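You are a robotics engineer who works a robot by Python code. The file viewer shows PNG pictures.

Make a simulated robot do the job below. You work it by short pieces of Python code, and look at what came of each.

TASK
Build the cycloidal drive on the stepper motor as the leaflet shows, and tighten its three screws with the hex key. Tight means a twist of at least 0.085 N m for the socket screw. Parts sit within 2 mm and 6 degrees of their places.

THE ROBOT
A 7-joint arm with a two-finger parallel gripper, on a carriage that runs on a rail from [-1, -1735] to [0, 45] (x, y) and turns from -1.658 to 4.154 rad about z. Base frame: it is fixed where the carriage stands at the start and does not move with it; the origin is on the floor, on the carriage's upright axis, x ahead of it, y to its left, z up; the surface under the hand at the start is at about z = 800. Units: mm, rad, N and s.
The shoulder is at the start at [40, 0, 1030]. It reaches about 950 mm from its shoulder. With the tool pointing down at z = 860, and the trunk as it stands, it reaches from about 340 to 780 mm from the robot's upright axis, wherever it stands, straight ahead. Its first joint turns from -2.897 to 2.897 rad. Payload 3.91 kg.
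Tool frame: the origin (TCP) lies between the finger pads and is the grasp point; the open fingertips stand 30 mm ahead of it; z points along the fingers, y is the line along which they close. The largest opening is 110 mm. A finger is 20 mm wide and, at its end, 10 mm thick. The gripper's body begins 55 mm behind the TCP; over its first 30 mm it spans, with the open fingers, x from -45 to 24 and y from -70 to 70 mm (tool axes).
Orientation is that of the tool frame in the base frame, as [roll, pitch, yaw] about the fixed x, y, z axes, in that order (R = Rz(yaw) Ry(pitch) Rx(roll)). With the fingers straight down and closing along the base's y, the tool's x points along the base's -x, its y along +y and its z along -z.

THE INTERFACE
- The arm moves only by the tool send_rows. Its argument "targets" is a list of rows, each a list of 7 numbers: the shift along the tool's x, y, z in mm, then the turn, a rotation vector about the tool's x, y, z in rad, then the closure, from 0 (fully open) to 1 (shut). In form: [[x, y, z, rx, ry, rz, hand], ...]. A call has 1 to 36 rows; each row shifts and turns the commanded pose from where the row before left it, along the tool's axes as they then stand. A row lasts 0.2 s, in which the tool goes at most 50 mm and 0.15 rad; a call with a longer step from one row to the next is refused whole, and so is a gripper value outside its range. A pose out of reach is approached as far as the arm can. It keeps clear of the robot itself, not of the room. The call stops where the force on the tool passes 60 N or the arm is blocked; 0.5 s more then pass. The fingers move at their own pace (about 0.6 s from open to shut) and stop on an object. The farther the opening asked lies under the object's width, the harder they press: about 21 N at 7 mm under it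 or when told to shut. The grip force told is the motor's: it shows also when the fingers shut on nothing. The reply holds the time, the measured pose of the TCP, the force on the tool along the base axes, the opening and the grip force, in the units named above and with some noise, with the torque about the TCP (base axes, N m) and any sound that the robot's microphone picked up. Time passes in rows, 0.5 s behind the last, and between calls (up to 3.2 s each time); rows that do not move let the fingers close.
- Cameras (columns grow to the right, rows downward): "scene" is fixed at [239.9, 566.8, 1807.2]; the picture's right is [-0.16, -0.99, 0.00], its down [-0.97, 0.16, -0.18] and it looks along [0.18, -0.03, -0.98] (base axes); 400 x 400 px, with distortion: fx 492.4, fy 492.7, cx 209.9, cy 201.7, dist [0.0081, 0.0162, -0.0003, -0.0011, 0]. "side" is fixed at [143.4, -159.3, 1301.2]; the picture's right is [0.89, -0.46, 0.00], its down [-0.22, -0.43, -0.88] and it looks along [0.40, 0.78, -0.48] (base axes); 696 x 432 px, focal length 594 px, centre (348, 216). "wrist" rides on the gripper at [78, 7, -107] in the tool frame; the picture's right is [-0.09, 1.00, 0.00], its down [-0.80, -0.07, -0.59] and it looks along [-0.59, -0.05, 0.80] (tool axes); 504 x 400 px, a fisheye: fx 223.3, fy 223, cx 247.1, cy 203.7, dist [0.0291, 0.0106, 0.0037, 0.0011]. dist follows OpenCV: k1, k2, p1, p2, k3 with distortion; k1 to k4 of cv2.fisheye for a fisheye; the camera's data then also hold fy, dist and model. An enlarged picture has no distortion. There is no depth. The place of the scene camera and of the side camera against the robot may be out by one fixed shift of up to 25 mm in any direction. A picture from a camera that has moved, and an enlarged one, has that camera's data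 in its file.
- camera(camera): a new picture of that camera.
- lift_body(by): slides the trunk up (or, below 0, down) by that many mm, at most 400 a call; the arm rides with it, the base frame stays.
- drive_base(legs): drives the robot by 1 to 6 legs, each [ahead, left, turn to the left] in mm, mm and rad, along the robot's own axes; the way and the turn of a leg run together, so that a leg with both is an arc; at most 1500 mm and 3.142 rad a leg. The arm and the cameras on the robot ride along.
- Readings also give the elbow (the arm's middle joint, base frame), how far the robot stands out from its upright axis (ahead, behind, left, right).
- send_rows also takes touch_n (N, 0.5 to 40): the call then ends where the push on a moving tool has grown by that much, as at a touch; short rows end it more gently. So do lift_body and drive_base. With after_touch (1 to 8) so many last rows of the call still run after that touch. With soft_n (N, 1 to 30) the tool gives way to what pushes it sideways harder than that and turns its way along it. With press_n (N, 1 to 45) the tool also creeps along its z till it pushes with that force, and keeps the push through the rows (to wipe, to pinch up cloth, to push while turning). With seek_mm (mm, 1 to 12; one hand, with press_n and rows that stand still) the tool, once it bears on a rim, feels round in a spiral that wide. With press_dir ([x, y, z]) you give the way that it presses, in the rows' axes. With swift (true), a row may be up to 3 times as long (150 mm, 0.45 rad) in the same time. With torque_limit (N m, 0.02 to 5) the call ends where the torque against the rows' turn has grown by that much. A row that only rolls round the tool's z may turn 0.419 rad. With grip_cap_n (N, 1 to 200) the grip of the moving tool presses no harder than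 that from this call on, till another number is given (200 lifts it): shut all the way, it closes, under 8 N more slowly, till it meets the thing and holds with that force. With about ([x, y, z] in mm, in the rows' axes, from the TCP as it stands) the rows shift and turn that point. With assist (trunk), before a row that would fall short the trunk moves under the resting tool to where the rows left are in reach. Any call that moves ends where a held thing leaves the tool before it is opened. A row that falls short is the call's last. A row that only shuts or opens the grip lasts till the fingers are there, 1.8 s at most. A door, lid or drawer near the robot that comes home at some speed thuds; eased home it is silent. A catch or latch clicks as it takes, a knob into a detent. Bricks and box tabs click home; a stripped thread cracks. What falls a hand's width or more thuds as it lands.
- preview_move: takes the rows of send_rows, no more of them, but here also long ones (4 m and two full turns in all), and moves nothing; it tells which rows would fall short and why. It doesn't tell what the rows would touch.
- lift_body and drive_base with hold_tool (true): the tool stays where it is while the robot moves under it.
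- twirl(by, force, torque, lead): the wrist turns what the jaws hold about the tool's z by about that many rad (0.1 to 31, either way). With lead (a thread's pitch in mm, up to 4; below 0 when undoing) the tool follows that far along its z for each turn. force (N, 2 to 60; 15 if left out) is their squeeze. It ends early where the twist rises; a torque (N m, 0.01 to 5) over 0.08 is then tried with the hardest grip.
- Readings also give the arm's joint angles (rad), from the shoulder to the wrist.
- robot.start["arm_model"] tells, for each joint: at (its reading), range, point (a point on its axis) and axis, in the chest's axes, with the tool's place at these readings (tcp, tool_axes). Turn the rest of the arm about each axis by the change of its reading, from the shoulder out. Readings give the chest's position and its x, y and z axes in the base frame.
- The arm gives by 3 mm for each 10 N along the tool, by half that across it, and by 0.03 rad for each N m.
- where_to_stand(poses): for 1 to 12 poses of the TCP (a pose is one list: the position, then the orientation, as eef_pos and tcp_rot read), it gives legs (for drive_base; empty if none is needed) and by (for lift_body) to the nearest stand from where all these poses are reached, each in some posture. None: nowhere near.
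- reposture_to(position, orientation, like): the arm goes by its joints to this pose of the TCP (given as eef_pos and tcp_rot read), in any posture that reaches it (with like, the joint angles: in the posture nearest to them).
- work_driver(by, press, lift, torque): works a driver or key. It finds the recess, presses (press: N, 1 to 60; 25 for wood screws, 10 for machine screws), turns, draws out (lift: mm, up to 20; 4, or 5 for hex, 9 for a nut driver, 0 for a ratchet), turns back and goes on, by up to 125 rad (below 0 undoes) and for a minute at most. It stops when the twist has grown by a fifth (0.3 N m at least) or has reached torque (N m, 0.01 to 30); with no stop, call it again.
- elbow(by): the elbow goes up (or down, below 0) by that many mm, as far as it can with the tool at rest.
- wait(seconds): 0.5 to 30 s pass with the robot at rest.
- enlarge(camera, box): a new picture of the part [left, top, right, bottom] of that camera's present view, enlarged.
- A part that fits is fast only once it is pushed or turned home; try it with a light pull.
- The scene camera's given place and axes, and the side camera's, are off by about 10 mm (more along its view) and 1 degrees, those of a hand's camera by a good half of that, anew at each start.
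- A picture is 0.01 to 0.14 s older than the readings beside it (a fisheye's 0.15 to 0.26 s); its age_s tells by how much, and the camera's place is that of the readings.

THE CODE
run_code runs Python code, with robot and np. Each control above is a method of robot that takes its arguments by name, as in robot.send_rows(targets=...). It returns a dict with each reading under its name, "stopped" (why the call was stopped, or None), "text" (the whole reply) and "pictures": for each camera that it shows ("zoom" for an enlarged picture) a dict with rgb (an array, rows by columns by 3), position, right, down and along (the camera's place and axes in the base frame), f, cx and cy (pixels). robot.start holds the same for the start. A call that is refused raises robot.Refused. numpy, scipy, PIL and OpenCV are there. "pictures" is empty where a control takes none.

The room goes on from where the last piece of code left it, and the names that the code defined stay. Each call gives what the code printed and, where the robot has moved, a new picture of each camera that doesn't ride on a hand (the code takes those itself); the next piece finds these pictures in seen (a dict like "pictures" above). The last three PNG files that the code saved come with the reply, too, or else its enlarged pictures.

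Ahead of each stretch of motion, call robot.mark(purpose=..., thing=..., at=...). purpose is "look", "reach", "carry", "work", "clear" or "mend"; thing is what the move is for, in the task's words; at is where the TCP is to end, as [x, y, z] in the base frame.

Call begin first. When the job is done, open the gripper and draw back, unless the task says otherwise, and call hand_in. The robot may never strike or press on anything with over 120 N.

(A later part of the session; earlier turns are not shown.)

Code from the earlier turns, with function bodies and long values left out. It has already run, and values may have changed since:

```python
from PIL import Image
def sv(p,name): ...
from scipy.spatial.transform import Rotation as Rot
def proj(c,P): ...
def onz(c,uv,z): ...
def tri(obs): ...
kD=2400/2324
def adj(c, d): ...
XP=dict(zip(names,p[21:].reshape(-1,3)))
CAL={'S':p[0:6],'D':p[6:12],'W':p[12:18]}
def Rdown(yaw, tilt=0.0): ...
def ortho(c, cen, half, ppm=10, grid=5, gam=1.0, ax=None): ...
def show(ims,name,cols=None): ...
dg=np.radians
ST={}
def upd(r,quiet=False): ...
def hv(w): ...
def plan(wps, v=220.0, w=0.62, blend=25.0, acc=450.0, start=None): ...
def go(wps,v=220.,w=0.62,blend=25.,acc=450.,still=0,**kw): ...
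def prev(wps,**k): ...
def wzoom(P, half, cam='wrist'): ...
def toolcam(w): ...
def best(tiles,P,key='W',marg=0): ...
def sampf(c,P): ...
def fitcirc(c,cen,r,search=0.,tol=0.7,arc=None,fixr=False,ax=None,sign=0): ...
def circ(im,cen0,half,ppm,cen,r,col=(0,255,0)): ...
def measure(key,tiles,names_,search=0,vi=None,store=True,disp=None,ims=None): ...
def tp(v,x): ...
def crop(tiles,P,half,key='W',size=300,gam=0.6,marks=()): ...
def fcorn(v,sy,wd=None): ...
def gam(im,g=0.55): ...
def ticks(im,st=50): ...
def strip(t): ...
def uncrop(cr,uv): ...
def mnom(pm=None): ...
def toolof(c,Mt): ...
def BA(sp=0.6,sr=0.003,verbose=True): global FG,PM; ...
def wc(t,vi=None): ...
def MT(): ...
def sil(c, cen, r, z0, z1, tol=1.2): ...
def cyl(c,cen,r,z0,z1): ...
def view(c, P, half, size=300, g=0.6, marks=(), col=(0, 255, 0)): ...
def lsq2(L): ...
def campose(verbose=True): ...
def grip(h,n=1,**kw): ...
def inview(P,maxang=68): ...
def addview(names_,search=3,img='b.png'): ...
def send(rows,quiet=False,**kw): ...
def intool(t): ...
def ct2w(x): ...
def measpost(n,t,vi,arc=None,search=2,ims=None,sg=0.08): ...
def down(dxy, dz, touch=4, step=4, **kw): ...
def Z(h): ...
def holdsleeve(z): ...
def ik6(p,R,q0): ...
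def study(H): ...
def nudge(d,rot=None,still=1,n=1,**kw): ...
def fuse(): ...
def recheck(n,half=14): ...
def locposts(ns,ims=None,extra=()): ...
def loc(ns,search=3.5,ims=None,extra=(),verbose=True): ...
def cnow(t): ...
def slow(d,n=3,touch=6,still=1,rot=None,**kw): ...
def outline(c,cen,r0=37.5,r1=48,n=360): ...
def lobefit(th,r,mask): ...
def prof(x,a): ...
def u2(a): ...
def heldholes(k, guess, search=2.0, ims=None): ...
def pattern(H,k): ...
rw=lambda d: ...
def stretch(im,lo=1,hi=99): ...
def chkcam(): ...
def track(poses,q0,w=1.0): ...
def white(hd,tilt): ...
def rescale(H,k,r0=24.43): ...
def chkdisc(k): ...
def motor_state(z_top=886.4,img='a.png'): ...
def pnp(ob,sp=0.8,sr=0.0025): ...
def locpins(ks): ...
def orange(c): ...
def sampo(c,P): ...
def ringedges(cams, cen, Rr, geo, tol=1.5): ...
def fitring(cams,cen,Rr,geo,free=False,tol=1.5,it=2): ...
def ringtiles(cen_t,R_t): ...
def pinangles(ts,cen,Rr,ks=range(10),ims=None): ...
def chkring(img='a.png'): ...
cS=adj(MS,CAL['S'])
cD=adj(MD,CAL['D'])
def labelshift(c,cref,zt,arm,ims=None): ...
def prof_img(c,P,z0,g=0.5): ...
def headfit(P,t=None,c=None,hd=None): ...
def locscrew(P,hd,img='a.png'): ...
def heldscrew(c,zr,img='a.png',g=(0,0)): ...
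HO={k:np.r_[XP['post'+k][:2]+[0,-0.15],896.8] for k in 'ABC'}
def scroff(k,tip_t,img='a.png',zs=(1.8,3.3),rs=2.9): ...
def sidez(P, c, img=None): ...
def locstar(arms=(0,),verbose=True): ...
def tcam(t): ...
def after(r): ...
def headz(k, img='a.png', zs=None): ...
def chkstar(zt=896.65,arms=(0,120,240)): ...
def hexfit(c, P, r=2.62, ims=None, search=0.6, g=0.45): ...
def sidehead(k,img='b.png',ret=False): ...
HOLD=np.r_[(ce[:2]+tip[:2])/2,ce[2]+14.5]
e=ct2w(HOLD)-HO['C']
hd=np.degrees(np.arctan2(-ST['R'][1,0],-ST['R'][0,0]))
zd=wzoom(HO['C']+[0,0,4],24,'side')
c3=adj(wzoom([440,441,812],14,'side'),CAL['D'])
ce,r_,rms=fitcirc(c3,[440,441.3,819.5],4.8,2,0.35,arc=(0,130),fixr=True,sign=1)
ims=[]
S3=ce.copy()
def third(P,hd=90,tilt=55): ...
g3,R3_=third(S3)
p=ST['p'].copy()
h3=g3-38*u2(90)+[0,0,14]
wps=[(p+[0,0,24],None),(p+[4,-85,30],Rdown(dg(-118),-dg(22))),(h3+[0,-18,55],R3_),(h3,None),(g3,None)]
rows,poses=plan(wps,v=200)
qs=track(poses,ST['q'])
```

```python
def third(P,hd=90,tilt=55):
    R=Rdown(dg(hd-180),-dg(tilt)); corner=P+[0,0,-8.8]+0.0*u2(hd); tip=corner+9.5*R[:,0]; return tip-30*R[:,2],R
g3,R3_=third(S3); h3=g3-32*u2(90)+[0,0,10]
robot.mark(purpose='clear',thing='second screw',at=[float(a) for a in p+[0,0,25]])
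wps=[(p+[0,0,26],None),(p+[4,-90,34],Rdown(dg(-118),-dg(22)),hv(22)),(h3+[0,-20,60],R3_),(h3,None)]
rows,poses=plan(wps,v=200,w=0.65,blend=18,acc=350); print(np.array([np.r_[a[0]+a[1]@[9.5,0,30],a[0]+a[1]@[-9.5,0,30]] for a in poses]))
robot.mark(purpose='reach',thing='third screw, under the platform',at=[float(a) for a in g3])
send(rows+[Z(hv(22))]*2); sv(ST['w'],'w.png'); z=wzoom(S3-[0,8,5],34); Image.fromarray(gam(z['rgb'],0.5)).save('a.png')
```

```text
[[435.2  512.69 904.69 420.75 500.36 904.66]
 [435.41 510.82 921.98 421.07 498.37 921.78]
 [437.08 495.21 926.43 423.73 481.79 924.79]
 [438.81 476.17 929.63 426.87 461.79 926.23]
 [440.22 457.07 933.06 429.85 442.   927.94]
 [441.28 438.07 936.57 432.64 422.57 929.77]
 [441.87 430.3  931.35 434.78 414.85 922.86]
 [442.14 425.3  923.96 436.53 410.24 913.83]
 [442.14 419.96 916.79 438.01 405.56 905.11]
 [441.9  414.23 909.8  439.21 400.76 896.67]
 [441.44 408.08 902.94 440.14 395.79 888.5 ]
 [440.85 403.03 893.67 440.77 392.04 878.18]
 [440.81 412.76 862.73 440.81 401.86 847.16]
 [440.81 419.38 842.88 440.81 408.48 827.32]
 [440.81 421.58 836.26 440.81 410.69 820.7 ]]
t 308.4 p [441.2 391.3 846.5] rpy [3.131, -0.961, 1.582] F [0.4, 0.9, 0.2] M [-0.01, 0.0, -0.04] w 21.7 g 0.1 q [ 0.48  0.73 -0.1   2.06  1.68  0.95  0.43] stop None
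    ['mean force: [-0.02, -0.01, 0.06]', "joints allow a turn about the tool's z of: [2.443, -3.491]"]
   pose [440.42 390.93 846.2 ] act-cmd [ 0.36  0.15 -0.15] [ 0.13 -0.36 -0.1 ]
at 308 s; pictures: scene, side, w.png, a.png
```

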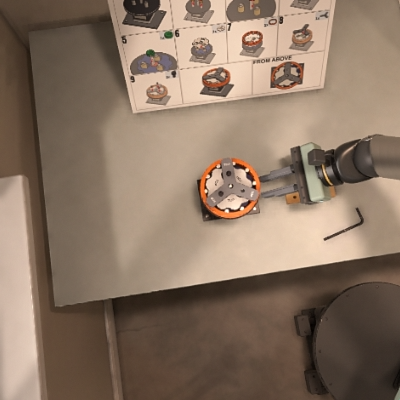

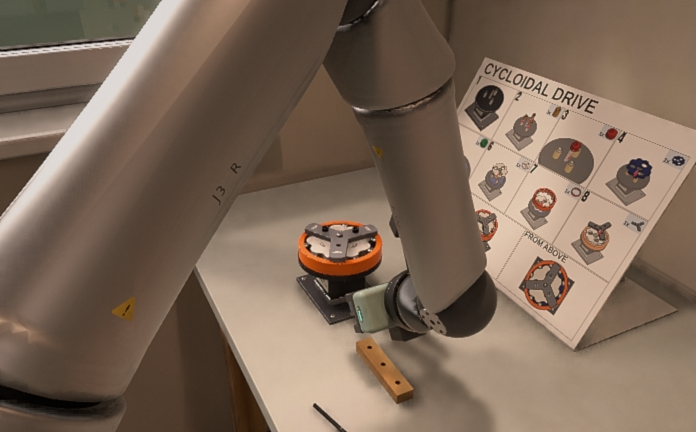

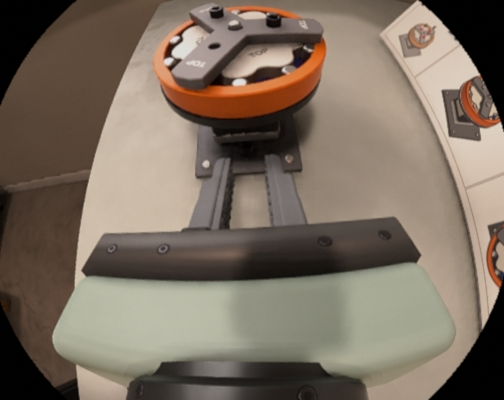

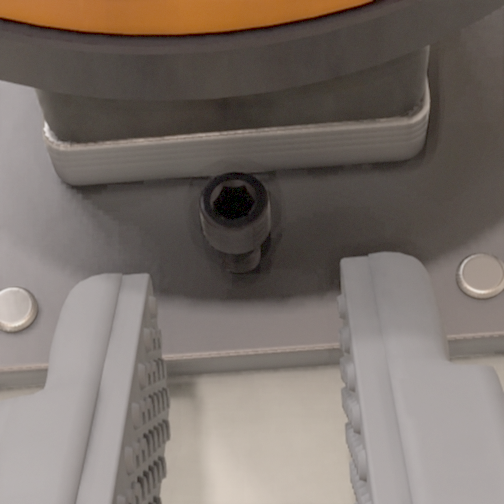

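```python
def loc3(img='a.png'):
    fuse(); ob=[]; ims=[]
    for n in ('bs1','bs3'):
        P=XP[n]; t=wzoom(P,10); c=wc(t); cen,r,rms=fitcirc(c,P,2.9,3,0.4); ims.append(circ(ortho(c,cen,6,14,0,0.6),cen,6,14,cen,r)); print('  ',n,(cen-P)[:2],round(r,2),round(rms,2))
        if rms<0.12: ob.append((t,P,proj(c,cen)[0],0.25))
    t=wzoom(S3,12); c=wc(t); ce,r_,rms=fitcirc(c,S3,4.8,3,0.35,arc=(5,175),fixr=True,sign=1); print('   screw',(ce-S3)[:2],rms); ims.append(circ(ortho(c,ce,6,14,0,0.45),ce,6,14,ce,4.8))
    ob.append((t,S3,proj(c,ce)[0],0.1)); pnp(ob); show(ims,img)
loc3(); print('err',ST['p']-h3,np.degrees(Rot.from_matrix(ST['R']@R3_.T).as_rotvec()))
show([sidehead('B',ret=True),sidehead('C',ret=True)],'b.png'); chkstar()
c=cnow(z); print('motor cap foot',onz(c,[(150,179),(350,166)],805.))
```

```text
bs1 [-0.81  0.26] 3.24 0.04
   bs3 [-0.81  0.05] 3.03 0.04
   screw [-1.81 -0.61] 0.03860410215520226
   pnp [0.01 0.03 0.06] [ 1.42 -0.33 -0.54] res 3.34
err [ 1.15 -0.54  1.04] [ 0.09 -0.37 -0.15]
   side: head B top 900.92 miss [-1.21  0.62]
   side: head C top 903.04 miss [ 0.04 -0.02]
   label 0 scene [-0.04 -0.25] side [-0.02 -0.2 ]
   label 120 scene [ 0.1  -0.27] side [ 0.11 -0.11]
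   label 240 scene [ 0.  -0.1] side [-0.01 -0.12]
motor cap foot [[427.09 457.37 805.  ]
 [458.32 456.82 805.  ]]
at 308 s; pictures: a.png, b.png
```

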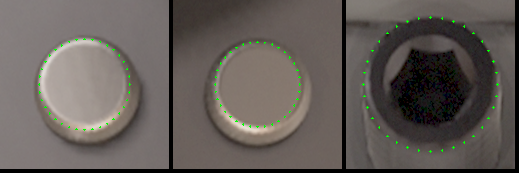

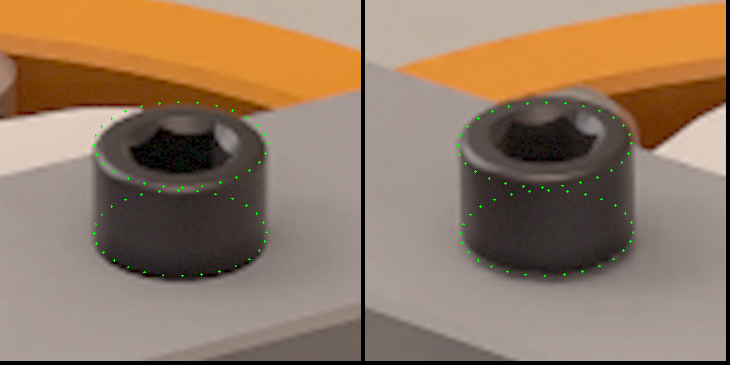

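```python
d=g3-ST['p']+[0.2,-0.3,0.4]; ST['h']=hv(20)
send([rw(d*[.3,.12,.3])]*3+[rw(d*[.1/6,.64/6,.1/6])]*6+[Z(hv(20))],touch_n=4)
loc3(); print('err',ST['p']-g3,'low corner',ct2w([-9.5,0,30])-S3,'upper',ct2w([9.5,0,30]))
z=wzoom(S3-[0,3,3],22); Image.fromarray(gam(z['rgb'],0.5)).save('b.png')
```

```text
t 310.7 p [439.7 423.7 835.8] rpy [3.128, -0.96, 1.581] F [0.7, 0.3, 0.4] M [0.0, -0.03, 0.02] w 19.6 g 0.1 q [ 0.44  0.77 -0.07  2.02  1.74  0.91  0.43] stop None
    ["joints allow a turn about the tool's z of: [2.618, -3.491]"]
   pose [438.41 422.13 835.1 ] act-cmd [-0.54 -0.86 -0.55] [ 0.13 -0.43  0.01]
   bs1 [-2.63  0.12] 2.96 0.05
   bs3 [-2.14 -0.16] 3.0 0.06
   screw [-3.35 -1.1 ] 0.008395531842016787
   pnp [0.02 0.05 0.05] [ 2.94 -0.89 -0.41] res 4.15
err [ 0.73 -0.81 -0.1 ] low corner [ 0.94 -0.77 -8.86] upper [441.64 452.79 826.22]
at 311 s; pictures: scene, side, a.png, b.png
```

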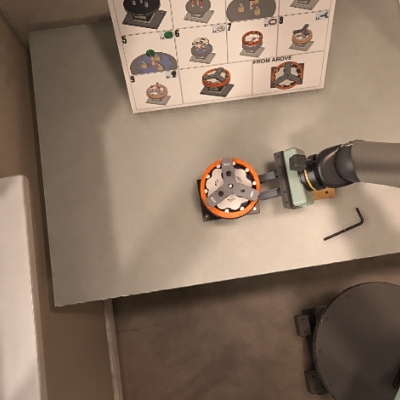

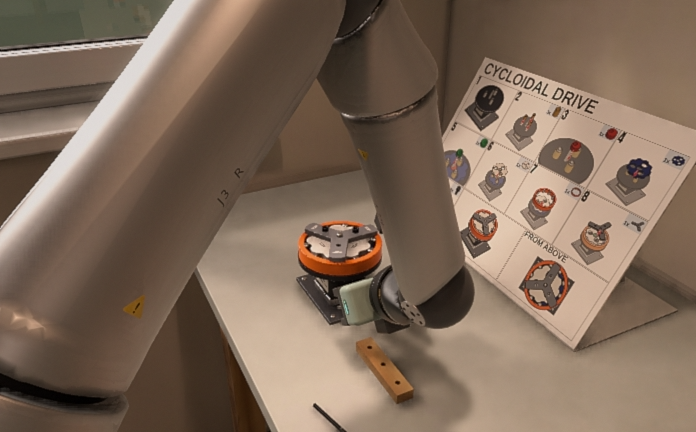

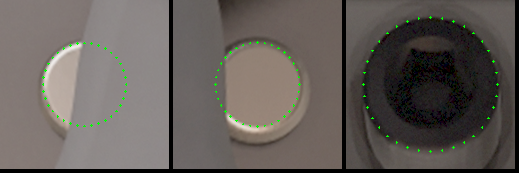

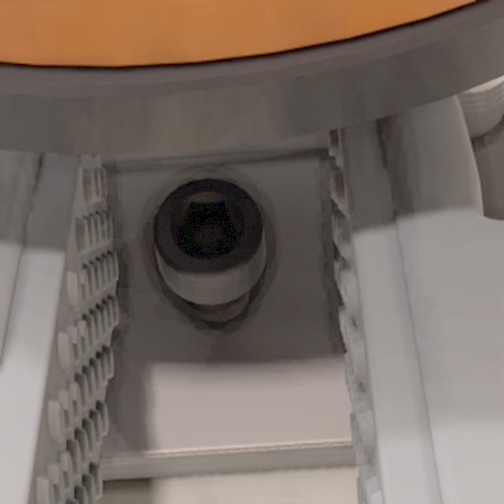

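```python
p3,R3a=ST['p'].copy(),ST['R'].copy(); a=rw([-0.7,0.6,0]); a[6]=hv(16.4)
send([a,Z(hv(16.4)),Z(hv(13.2)),Z(hv(10)),Z(1.0),Z(1.0)])
fuse(); UP=ST['R'].T@[0,0,1.]; P=ST['R'].T@(S3-p3)
def held3(P,img='a.png'):
    z=wzoom(ct2w(P-4*UP),14); c=intool(z); a1=np.array([0,1.,0]); a0=np.cross(a1,UP); a0/=np.linalg.norm(a0); a0*=np.sign(a0[2]); ax=(a0,np.cross(UP,a0))
    ce,r_,rms=fitcirc(c,P,4.75,2,0.35,arc=(-60,60),fixr=True,sign=1,ax=ax); tip,_,rms2=fitcirc(c,ce-14*UP,2.9,0,1.2,arc=(125,235),fixr=True,sign=1,ax=ax); print('rim',ce,rms,'end',tip+14*UP-ce,rms2)
    ring=lambda p_,r:[p_+r*(np.cos(a)*ax[0]+np.sin(a)*ax[1]) for a in np.linspace(0,6.28,28)]
    show([view(c,ce-5*UP,13,420,0.4,[ring(ce,4.8),ring(ce-5.5*UP,4.8),ring(ce-14*UP,2.9)])],img); return ce
print(P); P3=held3(P)
```

```text
t 312.3 p [439.5 423.2 835. ] rpy [3.139, -0.963, 1.573] F [0.2, -0.6, -0.2] M [-0.03, 0.03, 0.06] w 9.1 g 20.8 q [ 0.44  0.77 -0.07  2.02  1.74  0.91  0.44] stop None
    ['mean force: [-0.35, -0.26, -0.03]', "joints allow a turn about the tool's z of: [2.618, -3.491]"]
   pose [439.38 424.46 835.39] act-cmd [ 1.13  0.87 -0.27] [ 0.32 -0.07 -0.08]
[-1.85 -0.76 25.56]
rim [-2.42  0.08 24.74] 0.0030300230152431897 end [ 0.22 -0.63  0.31] 0.0870246485004941
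at 312 s; pictures: scene, side, a.png
```

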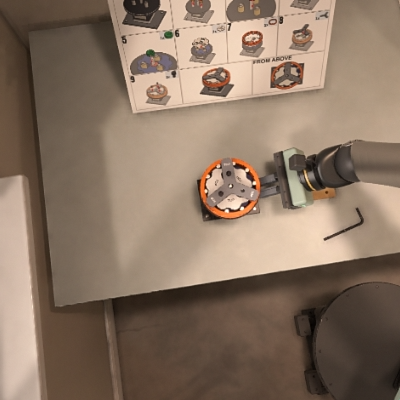

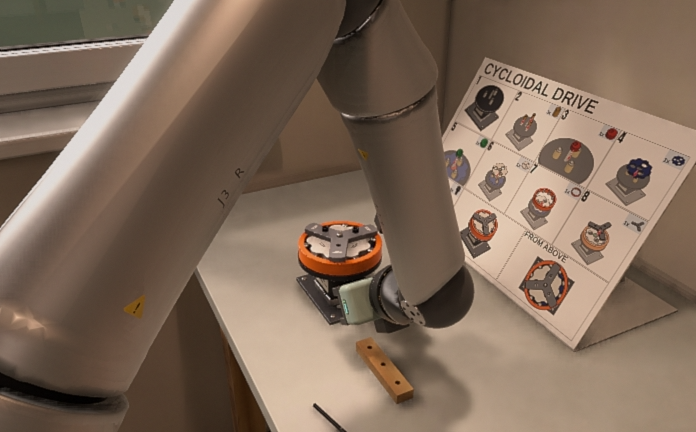

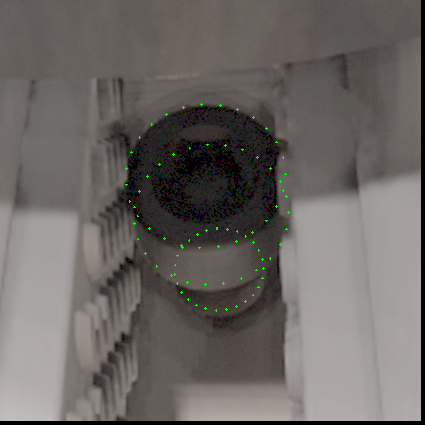

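```python
HOLD=P3-14.5*UP; p=ST['p'].copy(); R1=ST['R'].copy(); tgt=HO['A']+[0,0,9]-R1@HOLD
robot.mark(purpose='carry',thing='third screw',at=[float(a) for a in tgt-[0,0,15]])
wps=[(p+[0,-5,7],None),(p+[0,-46,22],None),(p+[-3,-46,108],None),(tgt+[2,-12,20],None),(tgt,None)]
rows,poses=plan(wps,v=150,blend=14,acc=300); print(np.array([np.r_[a[0]+a[1]@HOLD,a[0]+a[1]@[9.5,0,30]] for a in poses]))
go(wps,v=150,blend=14,acc=300,still=2)
z=wzoom(HO['A']+[0,0,8],40); sv(z,'b.png'); zs_=wzoom(HO['A']+[0,0,10],26,'scene'); sv(zs_,'c.png'); P3b=held3(P3)
```

```text
[[439.56 439.05 808.76 439.47 450.17 830.05]
 [439.56 424.28 816.53 439.47 435.4  837.82]
 [439.5  399.78 826.97 439.42 410.9  848.26]
 [438.59 396.77 854.2  438.51 407.89 875.49]
 [437.57 396.77 883.52 437.49 407.89 904.81]
 [436.35 399.05 911.04 436.27 410.17 932.33]
 [433.07 425.34 919.49 432.99 436.46 940.78]
 [429.9  450.84 923.22 429.82 461.96 944.51]
 [428.37 460.58 910.7  428.28 471.7  931.99]
 [427.88 463.52 905.8  427.79 474.64 927.09]]
t 314.8 p [427.1 446.6 935.9] rpy [3.139, -0.963, 1.573] F [-0.3, -1.1, 0.1] M [0.0, 0.0, 0.0] w 9.1 g 21.2 q [ 0.38  0.54 -0.07  2.04  1.6   0.85  0.7 ] stop None
    ['mean force: [-0.42, -0.09, -0.01]', "joints allow a turn about the tool's z of: [2.269, -3.665]"]
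   pose [426.77 446.51 935.89] act-cmd [ 0.07  1.7  -0.88] [ 0.21 -0.16 -0.08]
   err [-1.    1.93 -0.5 ] 
rim [-2.4   0.09 24.77] 0.005791979947740698 end [-0.25  0.06 -0.36] 0.0015359997117375557
at 315 s; pictures: scene, side, b.png, c.png, a.png
```

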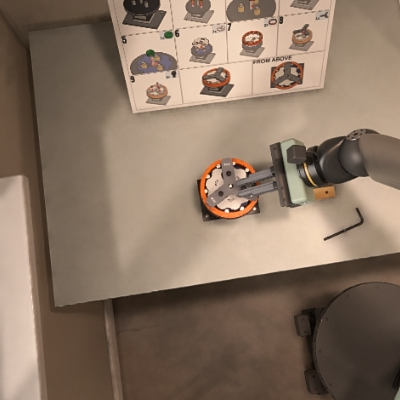

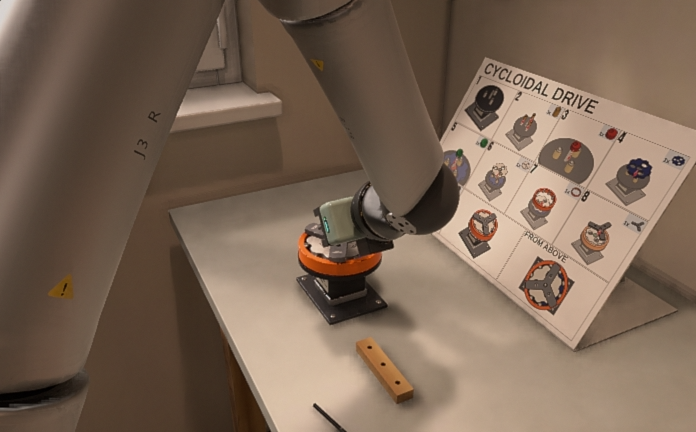

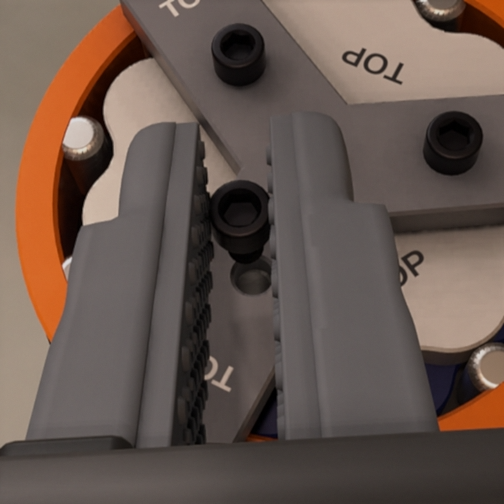

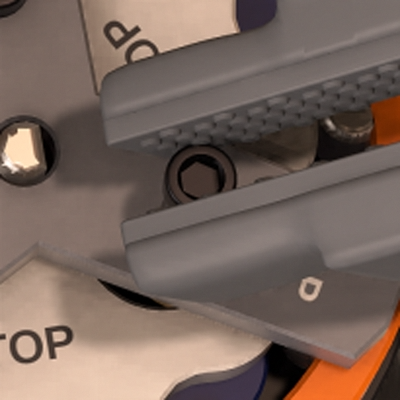

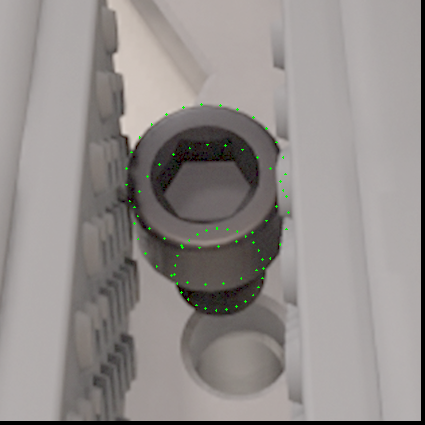

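```python
P3=P3b; HOLD=P3-14.5*UP+np.array([-.15,0,-.2])
def chk3():
    locstar((0,120)); hw=ct2w(P3); c1=adj(wzoom(hw,12,'scene'),CAL['S']); ce,r_,rms=fitcirc(c1,hw,3.35,1.8,0.3,fixr=True,sign=1); a,C,s1,s0=hexfit(c1,hw-[0,0,.3],search=1.5)
    z=wzoom(HO['A'],12); c=tcam(z); H_=HO['A']-[0,0,.5]; ho,_,rms2=fitcirc(c,H_,3.42,1.5,0.35,arc=(170,330),fixr=True,sign=1)
    print('head by wrist',hw-HO['A'],'by scene',(ce-HO['A'])[:2],rms,(C-HO['A'])[:2],'hole seen',(ho-H_)[:2],'tip',ct2w(HOLD)-HO['A'])
    show([circ(ortho(c1,hw,8,20,0,0.6),hw,8,20,ce,3.35),circ(ortho(c,H_,8,20,0,0.6),H_,8,20,ho,3.42)],'a.png'); return ct2w(HOLD)-HO['A']
e=chk3()
```

```text
ring fit n 139 med 0.002 geo [57.7  49.49 17.95]
   tool [427.25 446.53 935.96] minus readings [ 0.32 -0.03  0.07] ring centre [0.78 0.33] tips z 918.83
head by wrist [-0.49  1.96 23.05] by scene [0.03 0.31] 0.09031652405440845 [-0.64  2.86] hole seen [0.29 0.15] tip [-0.48  1.7   8.54]
at 315 s; pictures: a.png
```

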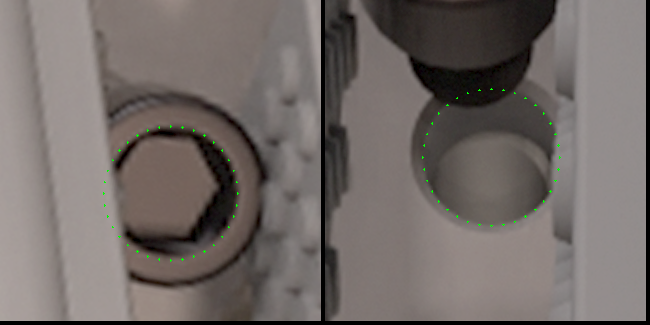

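```python
def tri3():
    hw=ct2w(P3); c1=adj(wzoom(hw,12,'scene'),CAL['S']); ce,r_,rms=fitcirc(c1,hw,4.75,2.0,0.3,arc=(-110,110),fixr=True,sign=1); cw=tcam(wzoom(hw,12))
    Q,e=tri([(c1,proj(c1,ce-[0.2,0,0])[0]),(cw,proj(cw,hw)[0])]); print('head',Q-HO['A'],'miss',e,'moved in hand',ST['R'].T@(Q-hw)); show([circ(ortho(c1,hw,8,20,0,0.6),hw,8,20,ce,4.75)],'a.png'); return Q
Q=tri3(); P3=ST['R'].T@(Q-ST['p']); P3=held3(P3,'b.png'); HOLD=P3-14.5*UP; print('tip',ct2w(HOLD)-HO['A'],'low corner',ct2w([-9.5,0,30])-ct2w(HOLD))
```

```text
head [-0.49  0.73 25.48] miss [np.float64(0.10540480887033533), np.float64(0.10540480887045718)] moved in hand [ 1.29  0.01 -2.4 ]
rim [-1.14  0.19 22.33] 0.00045893950231837494 end [-0.11  0.04 -0.15] 0.0036722708086051885
tip [-0.39  0.67 10.98] low corner [-0.17  1.53  3.25]
at 315 s; pictures: a.png, b.png
```

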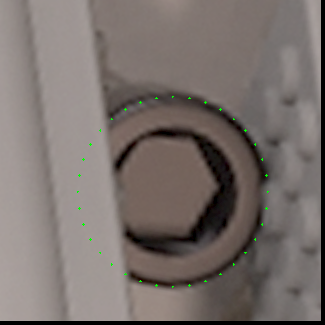

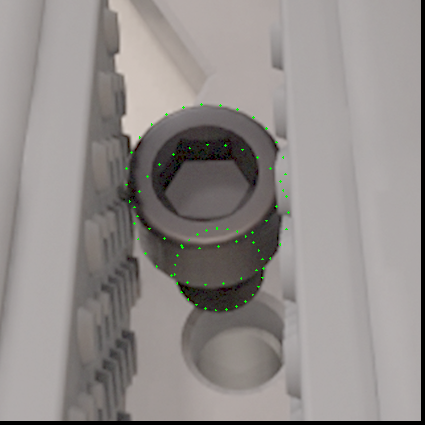

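```python
slow([0.25,-0.45,-8.8],n=3)
locstar((0,120)); Q=tri3(); e=Q-14.5*(ST['R']@UP)-HO['A']; print('tip',e,ct2w(HOLD)-HO['A'])
```

```text
t 315.9 p [427.8 446.7 929.5] rpy [3.138, -0.963, 1.573] F [-0.6, 0.3, -1.1] M [-0.03, 0.02, 0.02] w 9.1 g 21.6 q [ 0.39  0.55 -0.07  2.05  1.62  0.85  0.68] stop None
    ["joints allow a turn about the tool's z of: [2.269, -3.665]"]
   pose [426.27 443.52 929.57] act-cmd [-0.65 -0.81  1.6 ] [ 0.31 -0.11  0.04]
   ring fit n 166 med 0.006 geo [57.7  49.49 17.95]
   tool [427.12 445.39 928.55] minus readings [ 0.08  0.28 -0.99] ring centre [0.75 0.41] tips z 911.44
head [-0.77 -0.71 18.39] miss [np.float64(0.2574435971320239), np.float64(0.2574435971321105)] moved in hand [ 0.1  -0.22 -0.39]
tip [-0.76 -0.71  3.89] [-0.54 -0.45  3.58]
at 316 s; pictures: scene, side, a.png
```

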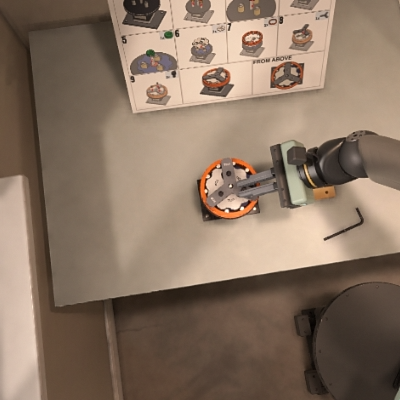

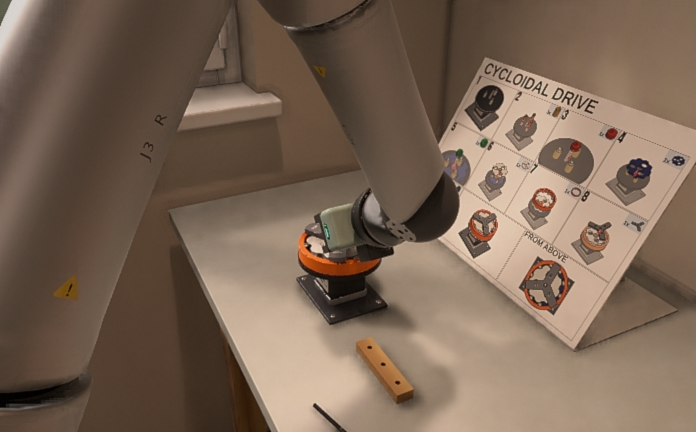

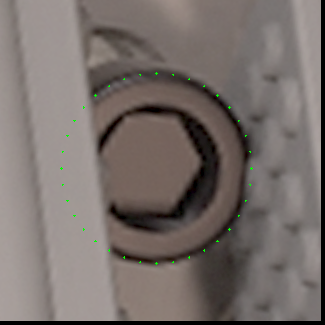

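```python
slow([0.55,0.45,-2.6],n=2,touch=3)
locstar((0,120)); e=ct2w(HOLD)-HO['A']; print('tip',e)
if np.linalg.norm(e[:2])<1.0:
    slow([-0.3*e[0],-0.3*e[1],-e[2]-3.3],n=3,touch=3); locstar((0,120)); print('tip',ct2w(HOLD)-HO['A'],'low corner z',ct2w([-9.5,0,30])[2])
P3b=held3(P3,'b.png'); Q=tri3()
```

```text
t 317.0 p [428.6 445.5 924.9] rpy [3.139, -0.963, 1.573] F [-0.6, -1.3, -0.1] M [-0.04, 0.01, 0.0] w 9.1 g 21.0 q [ 0.39  0.56 -0.07  2.04  1.62  0.86  0.67] stop None
    ["joints allow a turn about the tool's z of: [2.269, -3.665]"]
   pose [428.47 443.95 924.28] act-cmd [ 1.   -0.81 -1.1 ] [ 0.19 -0.17  0.08]
   ring fit n 162 med 0.024 geo [57.7  49.49 17.95]
   tool [427.99 444.94 924.36] minus readings [-0.54  0.22 -0.22] ring centre [0.76 0.37] tips z 907.23
tip [ 0.33 -0.92 -0.62]
t 318.3 p [428.4 444.3 922.4] rpy [3.139, -0.963, 1.573] F [0.0, -1.1, 0.0] M [0.0, 0.02, -0.02] w 9.1 g 20.9 q [ 0.39  0.57 -0.07  2.05  1.63  0.86  0.66] stop stopped in row 4: the force on the tool changed by as much as was asked; the commanded pose now lies on the row's line, as far along as the tool got
    ["joints allow a turn about the tool's z of: [2.269, -3.665]", "stopped in row 4: the force on the tool changed by as much as was asked; the commanded pose now lies on the row's line, as far along as the tool got"]
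   pose [428.6  444.51 921.9 ] act-cmd [ 1.24 -0.52 -0.79] [ 0.21 -0.05 -0.04]
   ring fit n 166 med 0.042 geo [57.7  49.49 17.95]
   tool [427.85 444.89 921.83] minus readings [-0.65  0.49 -0.32] ring centre [0.74 0.37] tips z 904.7
tip [ 0.18 -0.96 -3.15] low corner z 896.8992677608362
rim [-0.24  0.17 23.62] 0.0028684513654657637 end [-0.24  0.12 -0.35] 0.05347178105216994
head [0.25 0.12 9.32] miss [np.float64(0.17132149017124002), np.float64(0.17132149017119971)] moved in hand [-1.05  0.07  2.03]
at 318 s; pictures: scene, side, b.png, a.png
```

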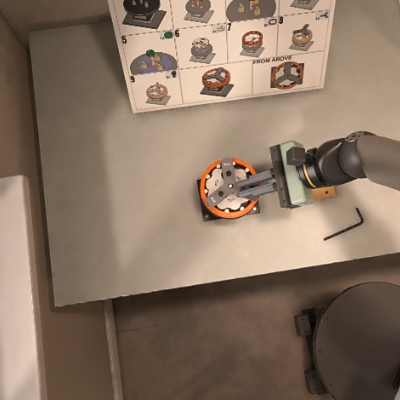

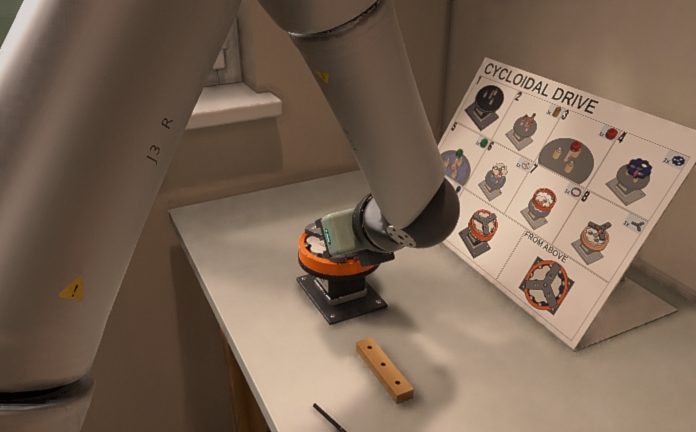

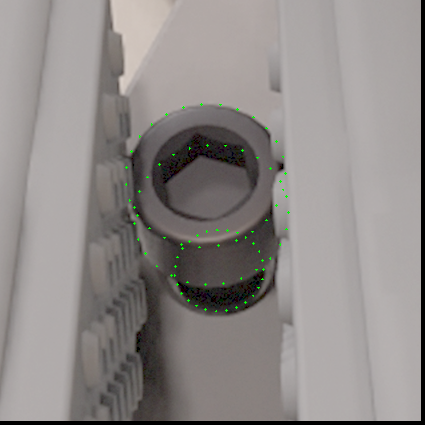

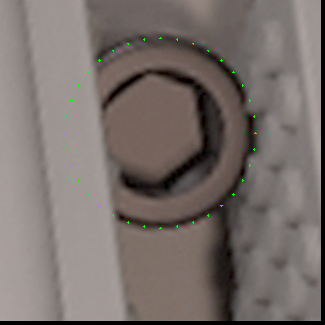

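```python
p=ST['p'].copy(); R1=Rdown(dg(10)); A=np.r_[XP['postA'][:2],0]; gT=A+[0,0,932.0]; tgt=gT+[0,0,11]
robot.mark(purpose='reach',thing='third screw, from above',at=[float(a) for a in gT])
Rm=Rot.from_matrix([ST['R'],R1]).mean().as_matrix()
wps=[(p+[0,-2,22],None,hv(19)),(A+[0,0,930]-30*Rm[:,2],Rm),(tgt+[0,0,12],R1),(tgt,None)]
rows,poses=plan(wps,v=170,w=0.7,blend=12,acc=300); print(np.array([np.r_[a[0]+30*a[1][:,2],min((a[0]+a[1]@[x_,y_,30])[2] for x_ in(-10,10) for y_ in (-20,20))] for a in poses])[::2]); print(robot.preview_move(targets=rows)['text'])
send([Z(hv(19))]*3+rows+[Z(hv(19))]*2)
locstar((120,240)); headz('A'); print('post in tool',ST['R'].T@(A+[0,0,904]-ST['p']),'tilt',np.degrees(ST['R'][:2,2])); show([sidehead('A',ret=True)],'b.png')
```

```text
[[427.88 469.   910.42 902.19]
 [427.23 467.58 927.11 918.16]
 [426.36 467.02 927.95 918.02]
 [426.49 465.69 928.82 918.82]
 [427.71 463.84 929.88 920.74]
 [426.6  463.38 927.97 920.56]
 [426.31 463.15 926.31 921.34]
 [427.04 463.29 925.28 923.32]
 [427.87 463.67 918.53 918.52]]
every row is in reach
t 323.3 p [428.4 464.2 943.7] rpy [3.141, -0.003, -2.968] F [0.4, 0.1, -0.2] M [0.03, 0.01, 0.0] w 19.0 g 0.0 q [-0.04  0.61 -0.25  1.59  0.17  0.97  0.46] stop None
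    ['mean force: [0.04, 0.33, -0.2]', "joints allow a turn about the tool's z of: [3.142, -4.363]"]
   pose [428.55 464.95 944.17] act-cmd [1.15 1.05 0.38] [ 0.22  0.14 -0.07]
   ring fit n 159 med 0.044 geo [57.7  49.49 17.95]
   tool [428.71 464.17 943.46] minus readings [ 0.23 -0.41 -0.47] ring centre [0.63 0.32] tips z 913.46
   head top 906.38 gap to star 3.58 side miss [-0.01  0.07] rms 0.0
post in tool [ 0.77 -0.37 39.47] tilt [-0.19  0.  ]
   side: head A top 901.05 miss [-0.96  0.45]
at 323 s; pictures: scene, side, a.png, b.png
```

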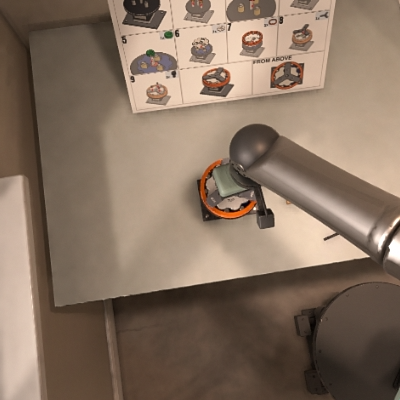

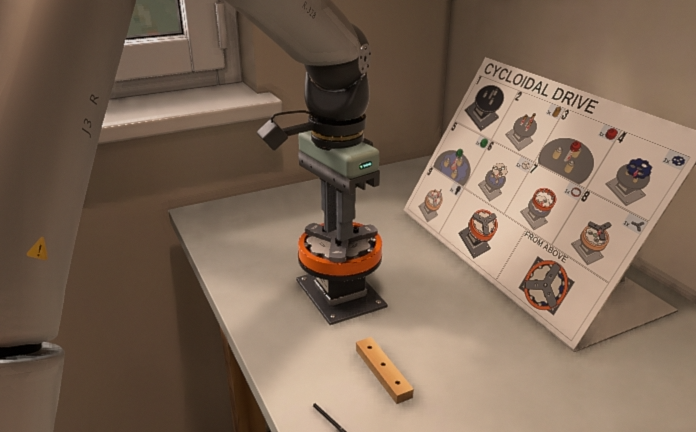

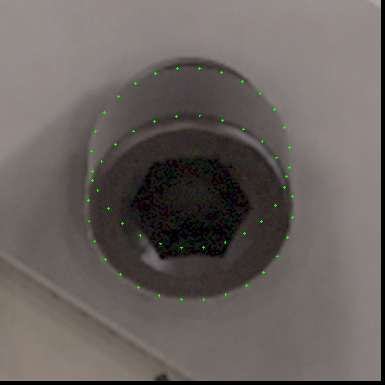

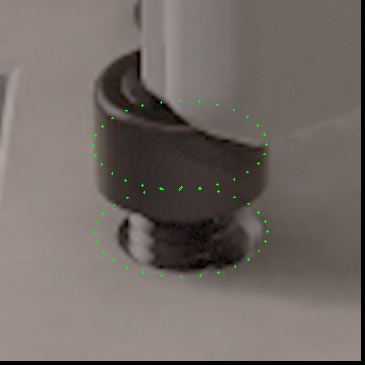

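```python
ST['h']=hv(19); slow((gT+[0,0,0.3]-ST['p'])*[.8,.8,1],n=3,touch=4)
locstar((120,240)); e=ST['R'].T@(A+[0,0,904]-ST['p']); print('post in tool',e); show([np.zeros((8,8,3),np.uint8)],'a.png')
```

```text
t 324.6 p [428.  463.4 932.8] rpy [3.141, -0.003, -2.968] F [-0.5, -0.4, -1.0] M [0.02, 0.02, -0.02] w 19.0 g 0.0 q [-0.03  0.62 -0.24  1.6   0.18  0.94  0.46] stop None
    ["joints allow a turn about the tool's z of: [3.142, -4.363]"]
   pose [429.5  463.88 932.61] act-cmd [ 2.74  0.43 -0.02] [ 0.21  0.11 -0.11]
   ring fit n 154 med 0.046 geo [57.7  49.49 17.95]
   label 240 poor 0.83192086
   tool [427.41 463.21 932.13] minus readings [-1.34 -0.43 -0.57] ring centre [0.56 0.33] tips z 902.13
post in tool [-0.62  0.36 28.13]
at 325 s; pictures: scene, side, a.png
```

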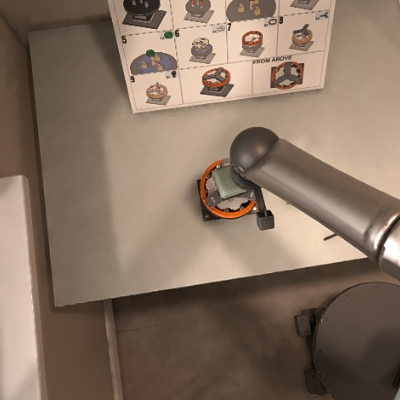

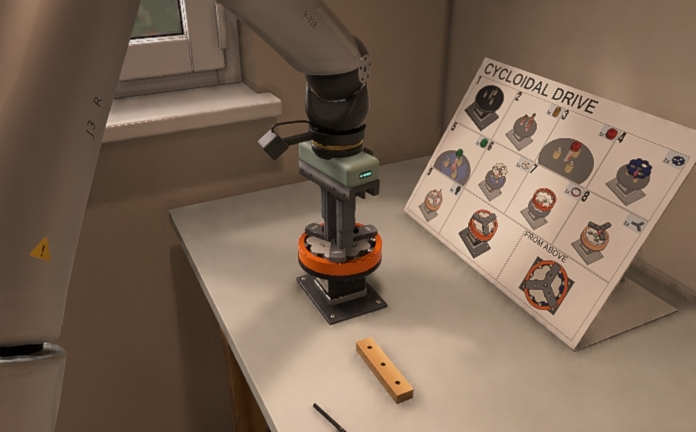

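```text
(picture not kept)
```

```python
robot.mark(purpose='work',thing='screw A (run it in by the fingers)',at=[427.4,463.2,929.5])
r=after(robot.twirl(by=25,force=8,torque=0.04,lead=0.7))
print(r['text'])
print(ST['p'], ct2w([0,0,30]))
im=sidehead('A',ret=True); show([im],'a.png')
```

```text
t 386.0 p [429.2 463.9 931. ] rpy [-3.127, -0.012, 0.503] F [-0.2, 0.5, -0.2] M [0.02, -0.02, 0.0] w 17.2 g 0.1 q [-0.39  0.75 -0.8   1.61  0.62  1.03  2.95] stop None
    ['mean force: [-0.09, -0.03, 0.19]', 'fingers rolled: 21.642', 'strokes: 8']
time: 386.0
eef_pos: [429.2, 463.9, 931.0]
tcp_rot: [-3.127, -0.012, 0.503]
ft_force: [-0.2, 0.5, -0.2]
mean force: [-0.09, -0.03, 0.19]
moment: [0.02, -0.02, 0.0]
width: 17.2
grasp_force: 0.1
joint angles: [-0.394, 0.749, -0.798, 1.614, 0.62, 1.031, 2.95]
elbow: [126.5, 335.6, 1292.3]
trunk travel left (down, up): [-476.0, 114.0]
robot x, y, heading: [0.1, 40.9, 0.904]
stands out: [688.0, 1638.0, 282.0, 1320.0]
chest position: [-1.0, 45.3, 1031.0]
chest axes: [[0.6173, 0.7868, 0.0], [-0.7868, 0.6173, 0.0], [0.0, 0.0, 1.0]]
fingers rolled: 21.642
strokes: 8
[428.   462.5  930.94] [428.1  463.05 900.95]
   side: head A top 903.06 miss [ 0.18 -0.09]
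at 386 s; pictures: scene, side, a.png
```

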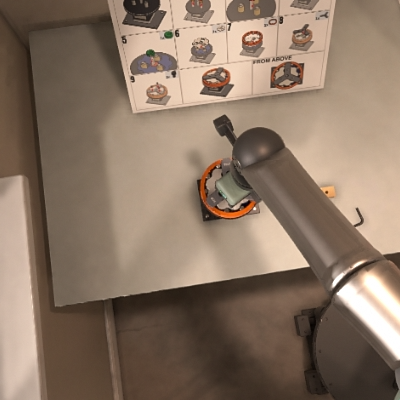

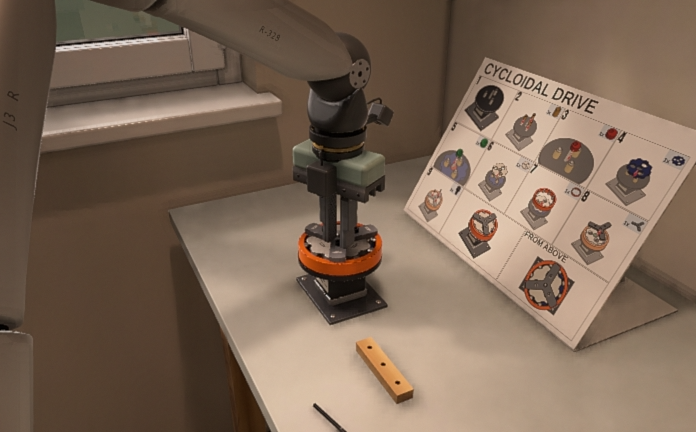

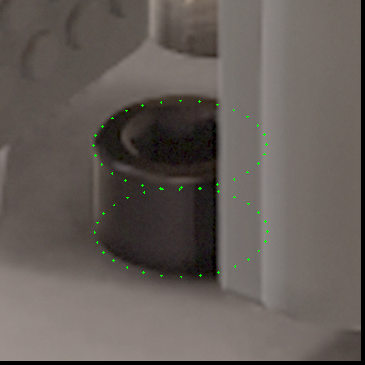

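```python
r=after(robot.twirl(by=7,force=8,torque=0.04,lead=0.9))
print(r['text'])
print(ST['p'], ct2w([0,0,30]))
im=sidehead('A',ret=True); show([im],'a.png')
```

```text
t 415.6 p [427.9 464.4 930.9] rpy [3.141, -0.021, 1.605] F [0.2, -0.3, -0.7] M [-0.01, -0.01, -0.05] w 16.1 g 0.0 q [-0.23  0.67 -0.55  1.62  0.42  0.96  1.98] stop the twist at the wrist rose to the torque asked for
    ['mean force: [-0.1, 0.07, -0.1]', 'fingers rolled: 5.445', 'strokes: 4', 'stopped: the twist at the wrist rose to the torque asked for']
time: 415.6
eef_pos: [427.9, 464.4, 930.9]
tcp_rot: [3.141, -0.021, 1.605]
ft_force: [0.2, -0.3, -0.7]
mean force: [-0.1, 0.07, -0.1]
moment: [-0.01, -0.01, -0.05]
width: 16.1
grasp_force: 0.0
joint angles: [-0.234, 0.667, -0.545, 1.616, 0.424, 0.962, 1.983]
elbow: [151.3, 302.2, 1308.8]
trunk travel left (down, up): [-476.0, 114.0]
robot x, y, heading: [0.1, 40.9, 0.904]
stands out: [682.0, 1638.0, 282.0, 1320.0]
chest position: [-1.0, 45.3, 1031.0]
chest axes: [[0.6173, 0.7868, 0.0], [-0.7868, 0.6173, 0.0], [0.0, 0.0, 1.0]]
fingers rolled: 5.445
strokes: 4
stopped: the twist at the wrist rose to the torque asked for
[427.5  463.05 929.92] [427.47 463.77 899.93]
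   side: head A top 902.4 miss [ 0.08 -0.04]
at 416 s; pictures: scene, side, a.png
```

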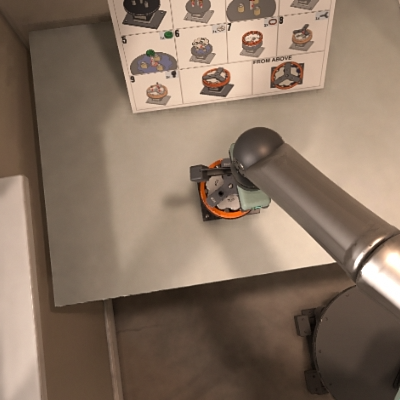

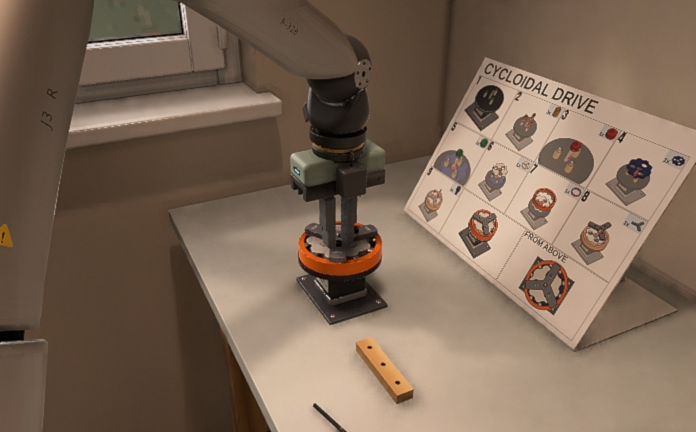

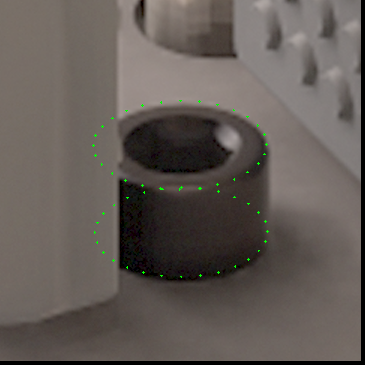

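```python
fuse(); print(ST['p'], np.degrees(Rot.from_matrix(ST['R']@Rdown(dg(-88)).T).as_rotvec()))
locstar((0,120,240))
C=np.r_[XP['postC'][:2],930.0]
Rc=Rdown(dg(-60))
wps=[(ST['p']+[0,0,14],None,hv(20)),(C+[0,0,14],Rc),(C+[0,0,6],Rc)]
rows,poses=plan(wps,v=110,blend=12)
print(len(rows)); 
for p,R in poses: print(np.round(p,1))
```

```text
[427.7  463.73 930.41] [1.29 0.03 0.02]
   ring fit n 182 med 0.044 geo [57.7  49.49 17.95]
   label 240 poor 0.31967476
   tool [427.56 463.62 930.22] minus readings [-0.24 -0.44 -0.43] ring centre [0.76 0.44] tips z 900.23
7
[427.6 463.7 937.1]
[427.6 469.2 944.2]
[427.7 478.7 944.1]
[427.8 488.2 944.1]
[427.8 497.7 944. ]
[427.9 505.5 941.5]
[427.9 506.2 936. ]
at 416 s; pictures: 1444_zoom.png, 1446_zoom.png, 1448_zoom.png
```

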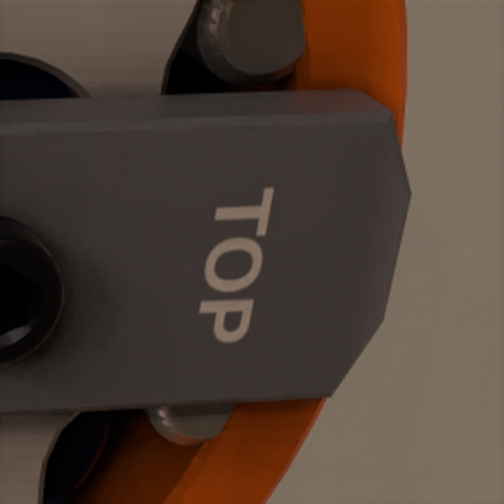

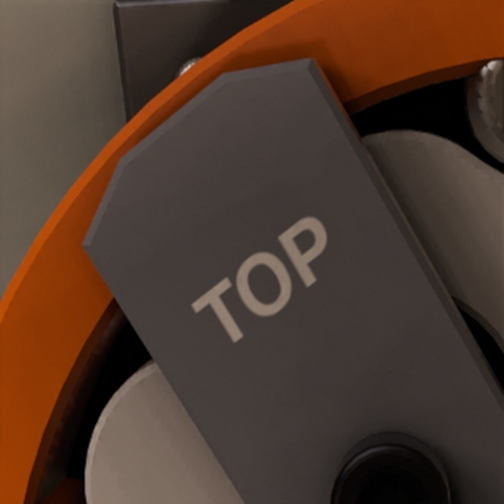

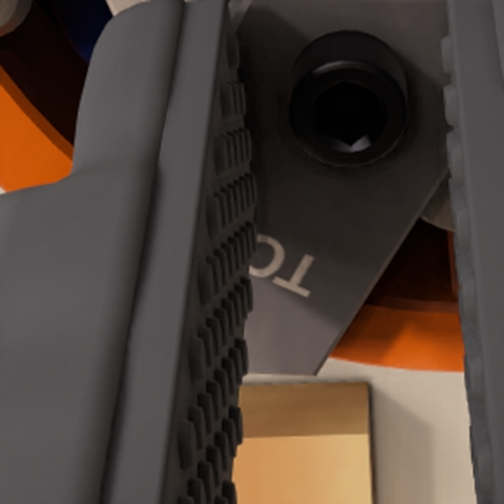

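```python
ims=[]; HEX={}
for k in 'ABC':
    P=np.r_[XP['post'+k][:2],902.0+(0.5 if k=='C' else 0)]
    if inview(P):
        t=wzoom(P,9); c=tcam(t)
        res=hexfit(c,P,ims=ims,search=0.9); print(k,res); HEX[k]=res[0]
show(ims,'a.png')
```

```text
A (np.float64(7.0), array([427.88, 463.97, 902.  ]), np.float32(0.64), np.float32(0.45))
B (np.float64(56.0), array([464.53, 484.98, 902.  ]), np.float32(0.81), np.float32(0.54))
C (np.float64(16.0), array([427.92, 506.33, 902.5 ]), np.float32(0.59), np.float32(0.49))
at 416 s; pictures: a.png
```

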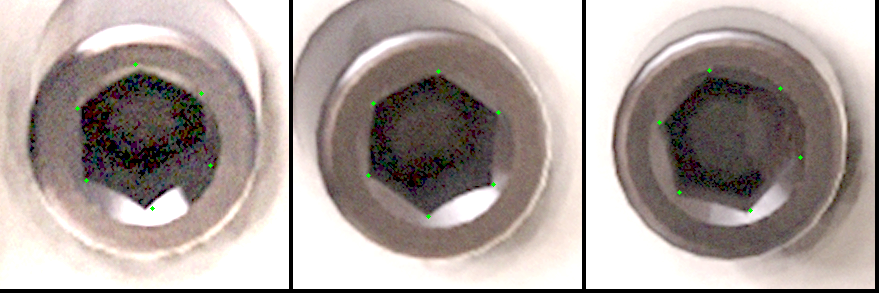

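```python
robot.mark(purpose='reach',thing='screw C',at=[427.9,506.1,930.0])
C=np.r_[XP['postC'][:2],930.0]
Rc=Rdown(dg(-70))
r=go([(ST['p']+[0,0,14],None,hv(21)),(C+[0,0,14],Rc),(C+[0,0,4.5],Rc)],v=110,blend=12,still=1)
locstar((0,120,240))
print('post in tool',ST['R'].T@(np.r_[XP['postC'][:2],900]-ST['p']))
show([view(cnow(wzoom(np.r_[C[:2],901],16)),np.r_[C[:2],901],16,420,0.5)],'a.png')
```

```text
t 417.1 p [429.3 506.2 933.5] rpy [-3.141, -0.003, 1.919] F [-0.6, -0.6, 0.2] M [0.0, 0.0, -0.01] w 21.4 g 0.0 q [-0.22  0.72 -0.47  1.47  0.36  1.03  1.79] stop None
    ["joints allow a turn about the tool's z of: [1.571, -5.585]"]
   pose [429.13 505.   935.26] act-cmd [ 1.34 -0.6   0.98] [-0.01  0.08 -0.23]
   err [ 1.21 -1.18  0.76] [ 0.11  0.12 -0.14]
   ring fit n 169 med 0.056 geo [57.7  49.49 17.95]
   label 240 poor -0.015541996
   tool [429.   505.42 934.4 ] minus readings [-0.22 -0.18  0.01] ring centre [0.56 1.03] tips z 904.4
post in tool [ 0.98 -0.72 34.4 ]
at 417 s; pictures: scene, side, a.png
```

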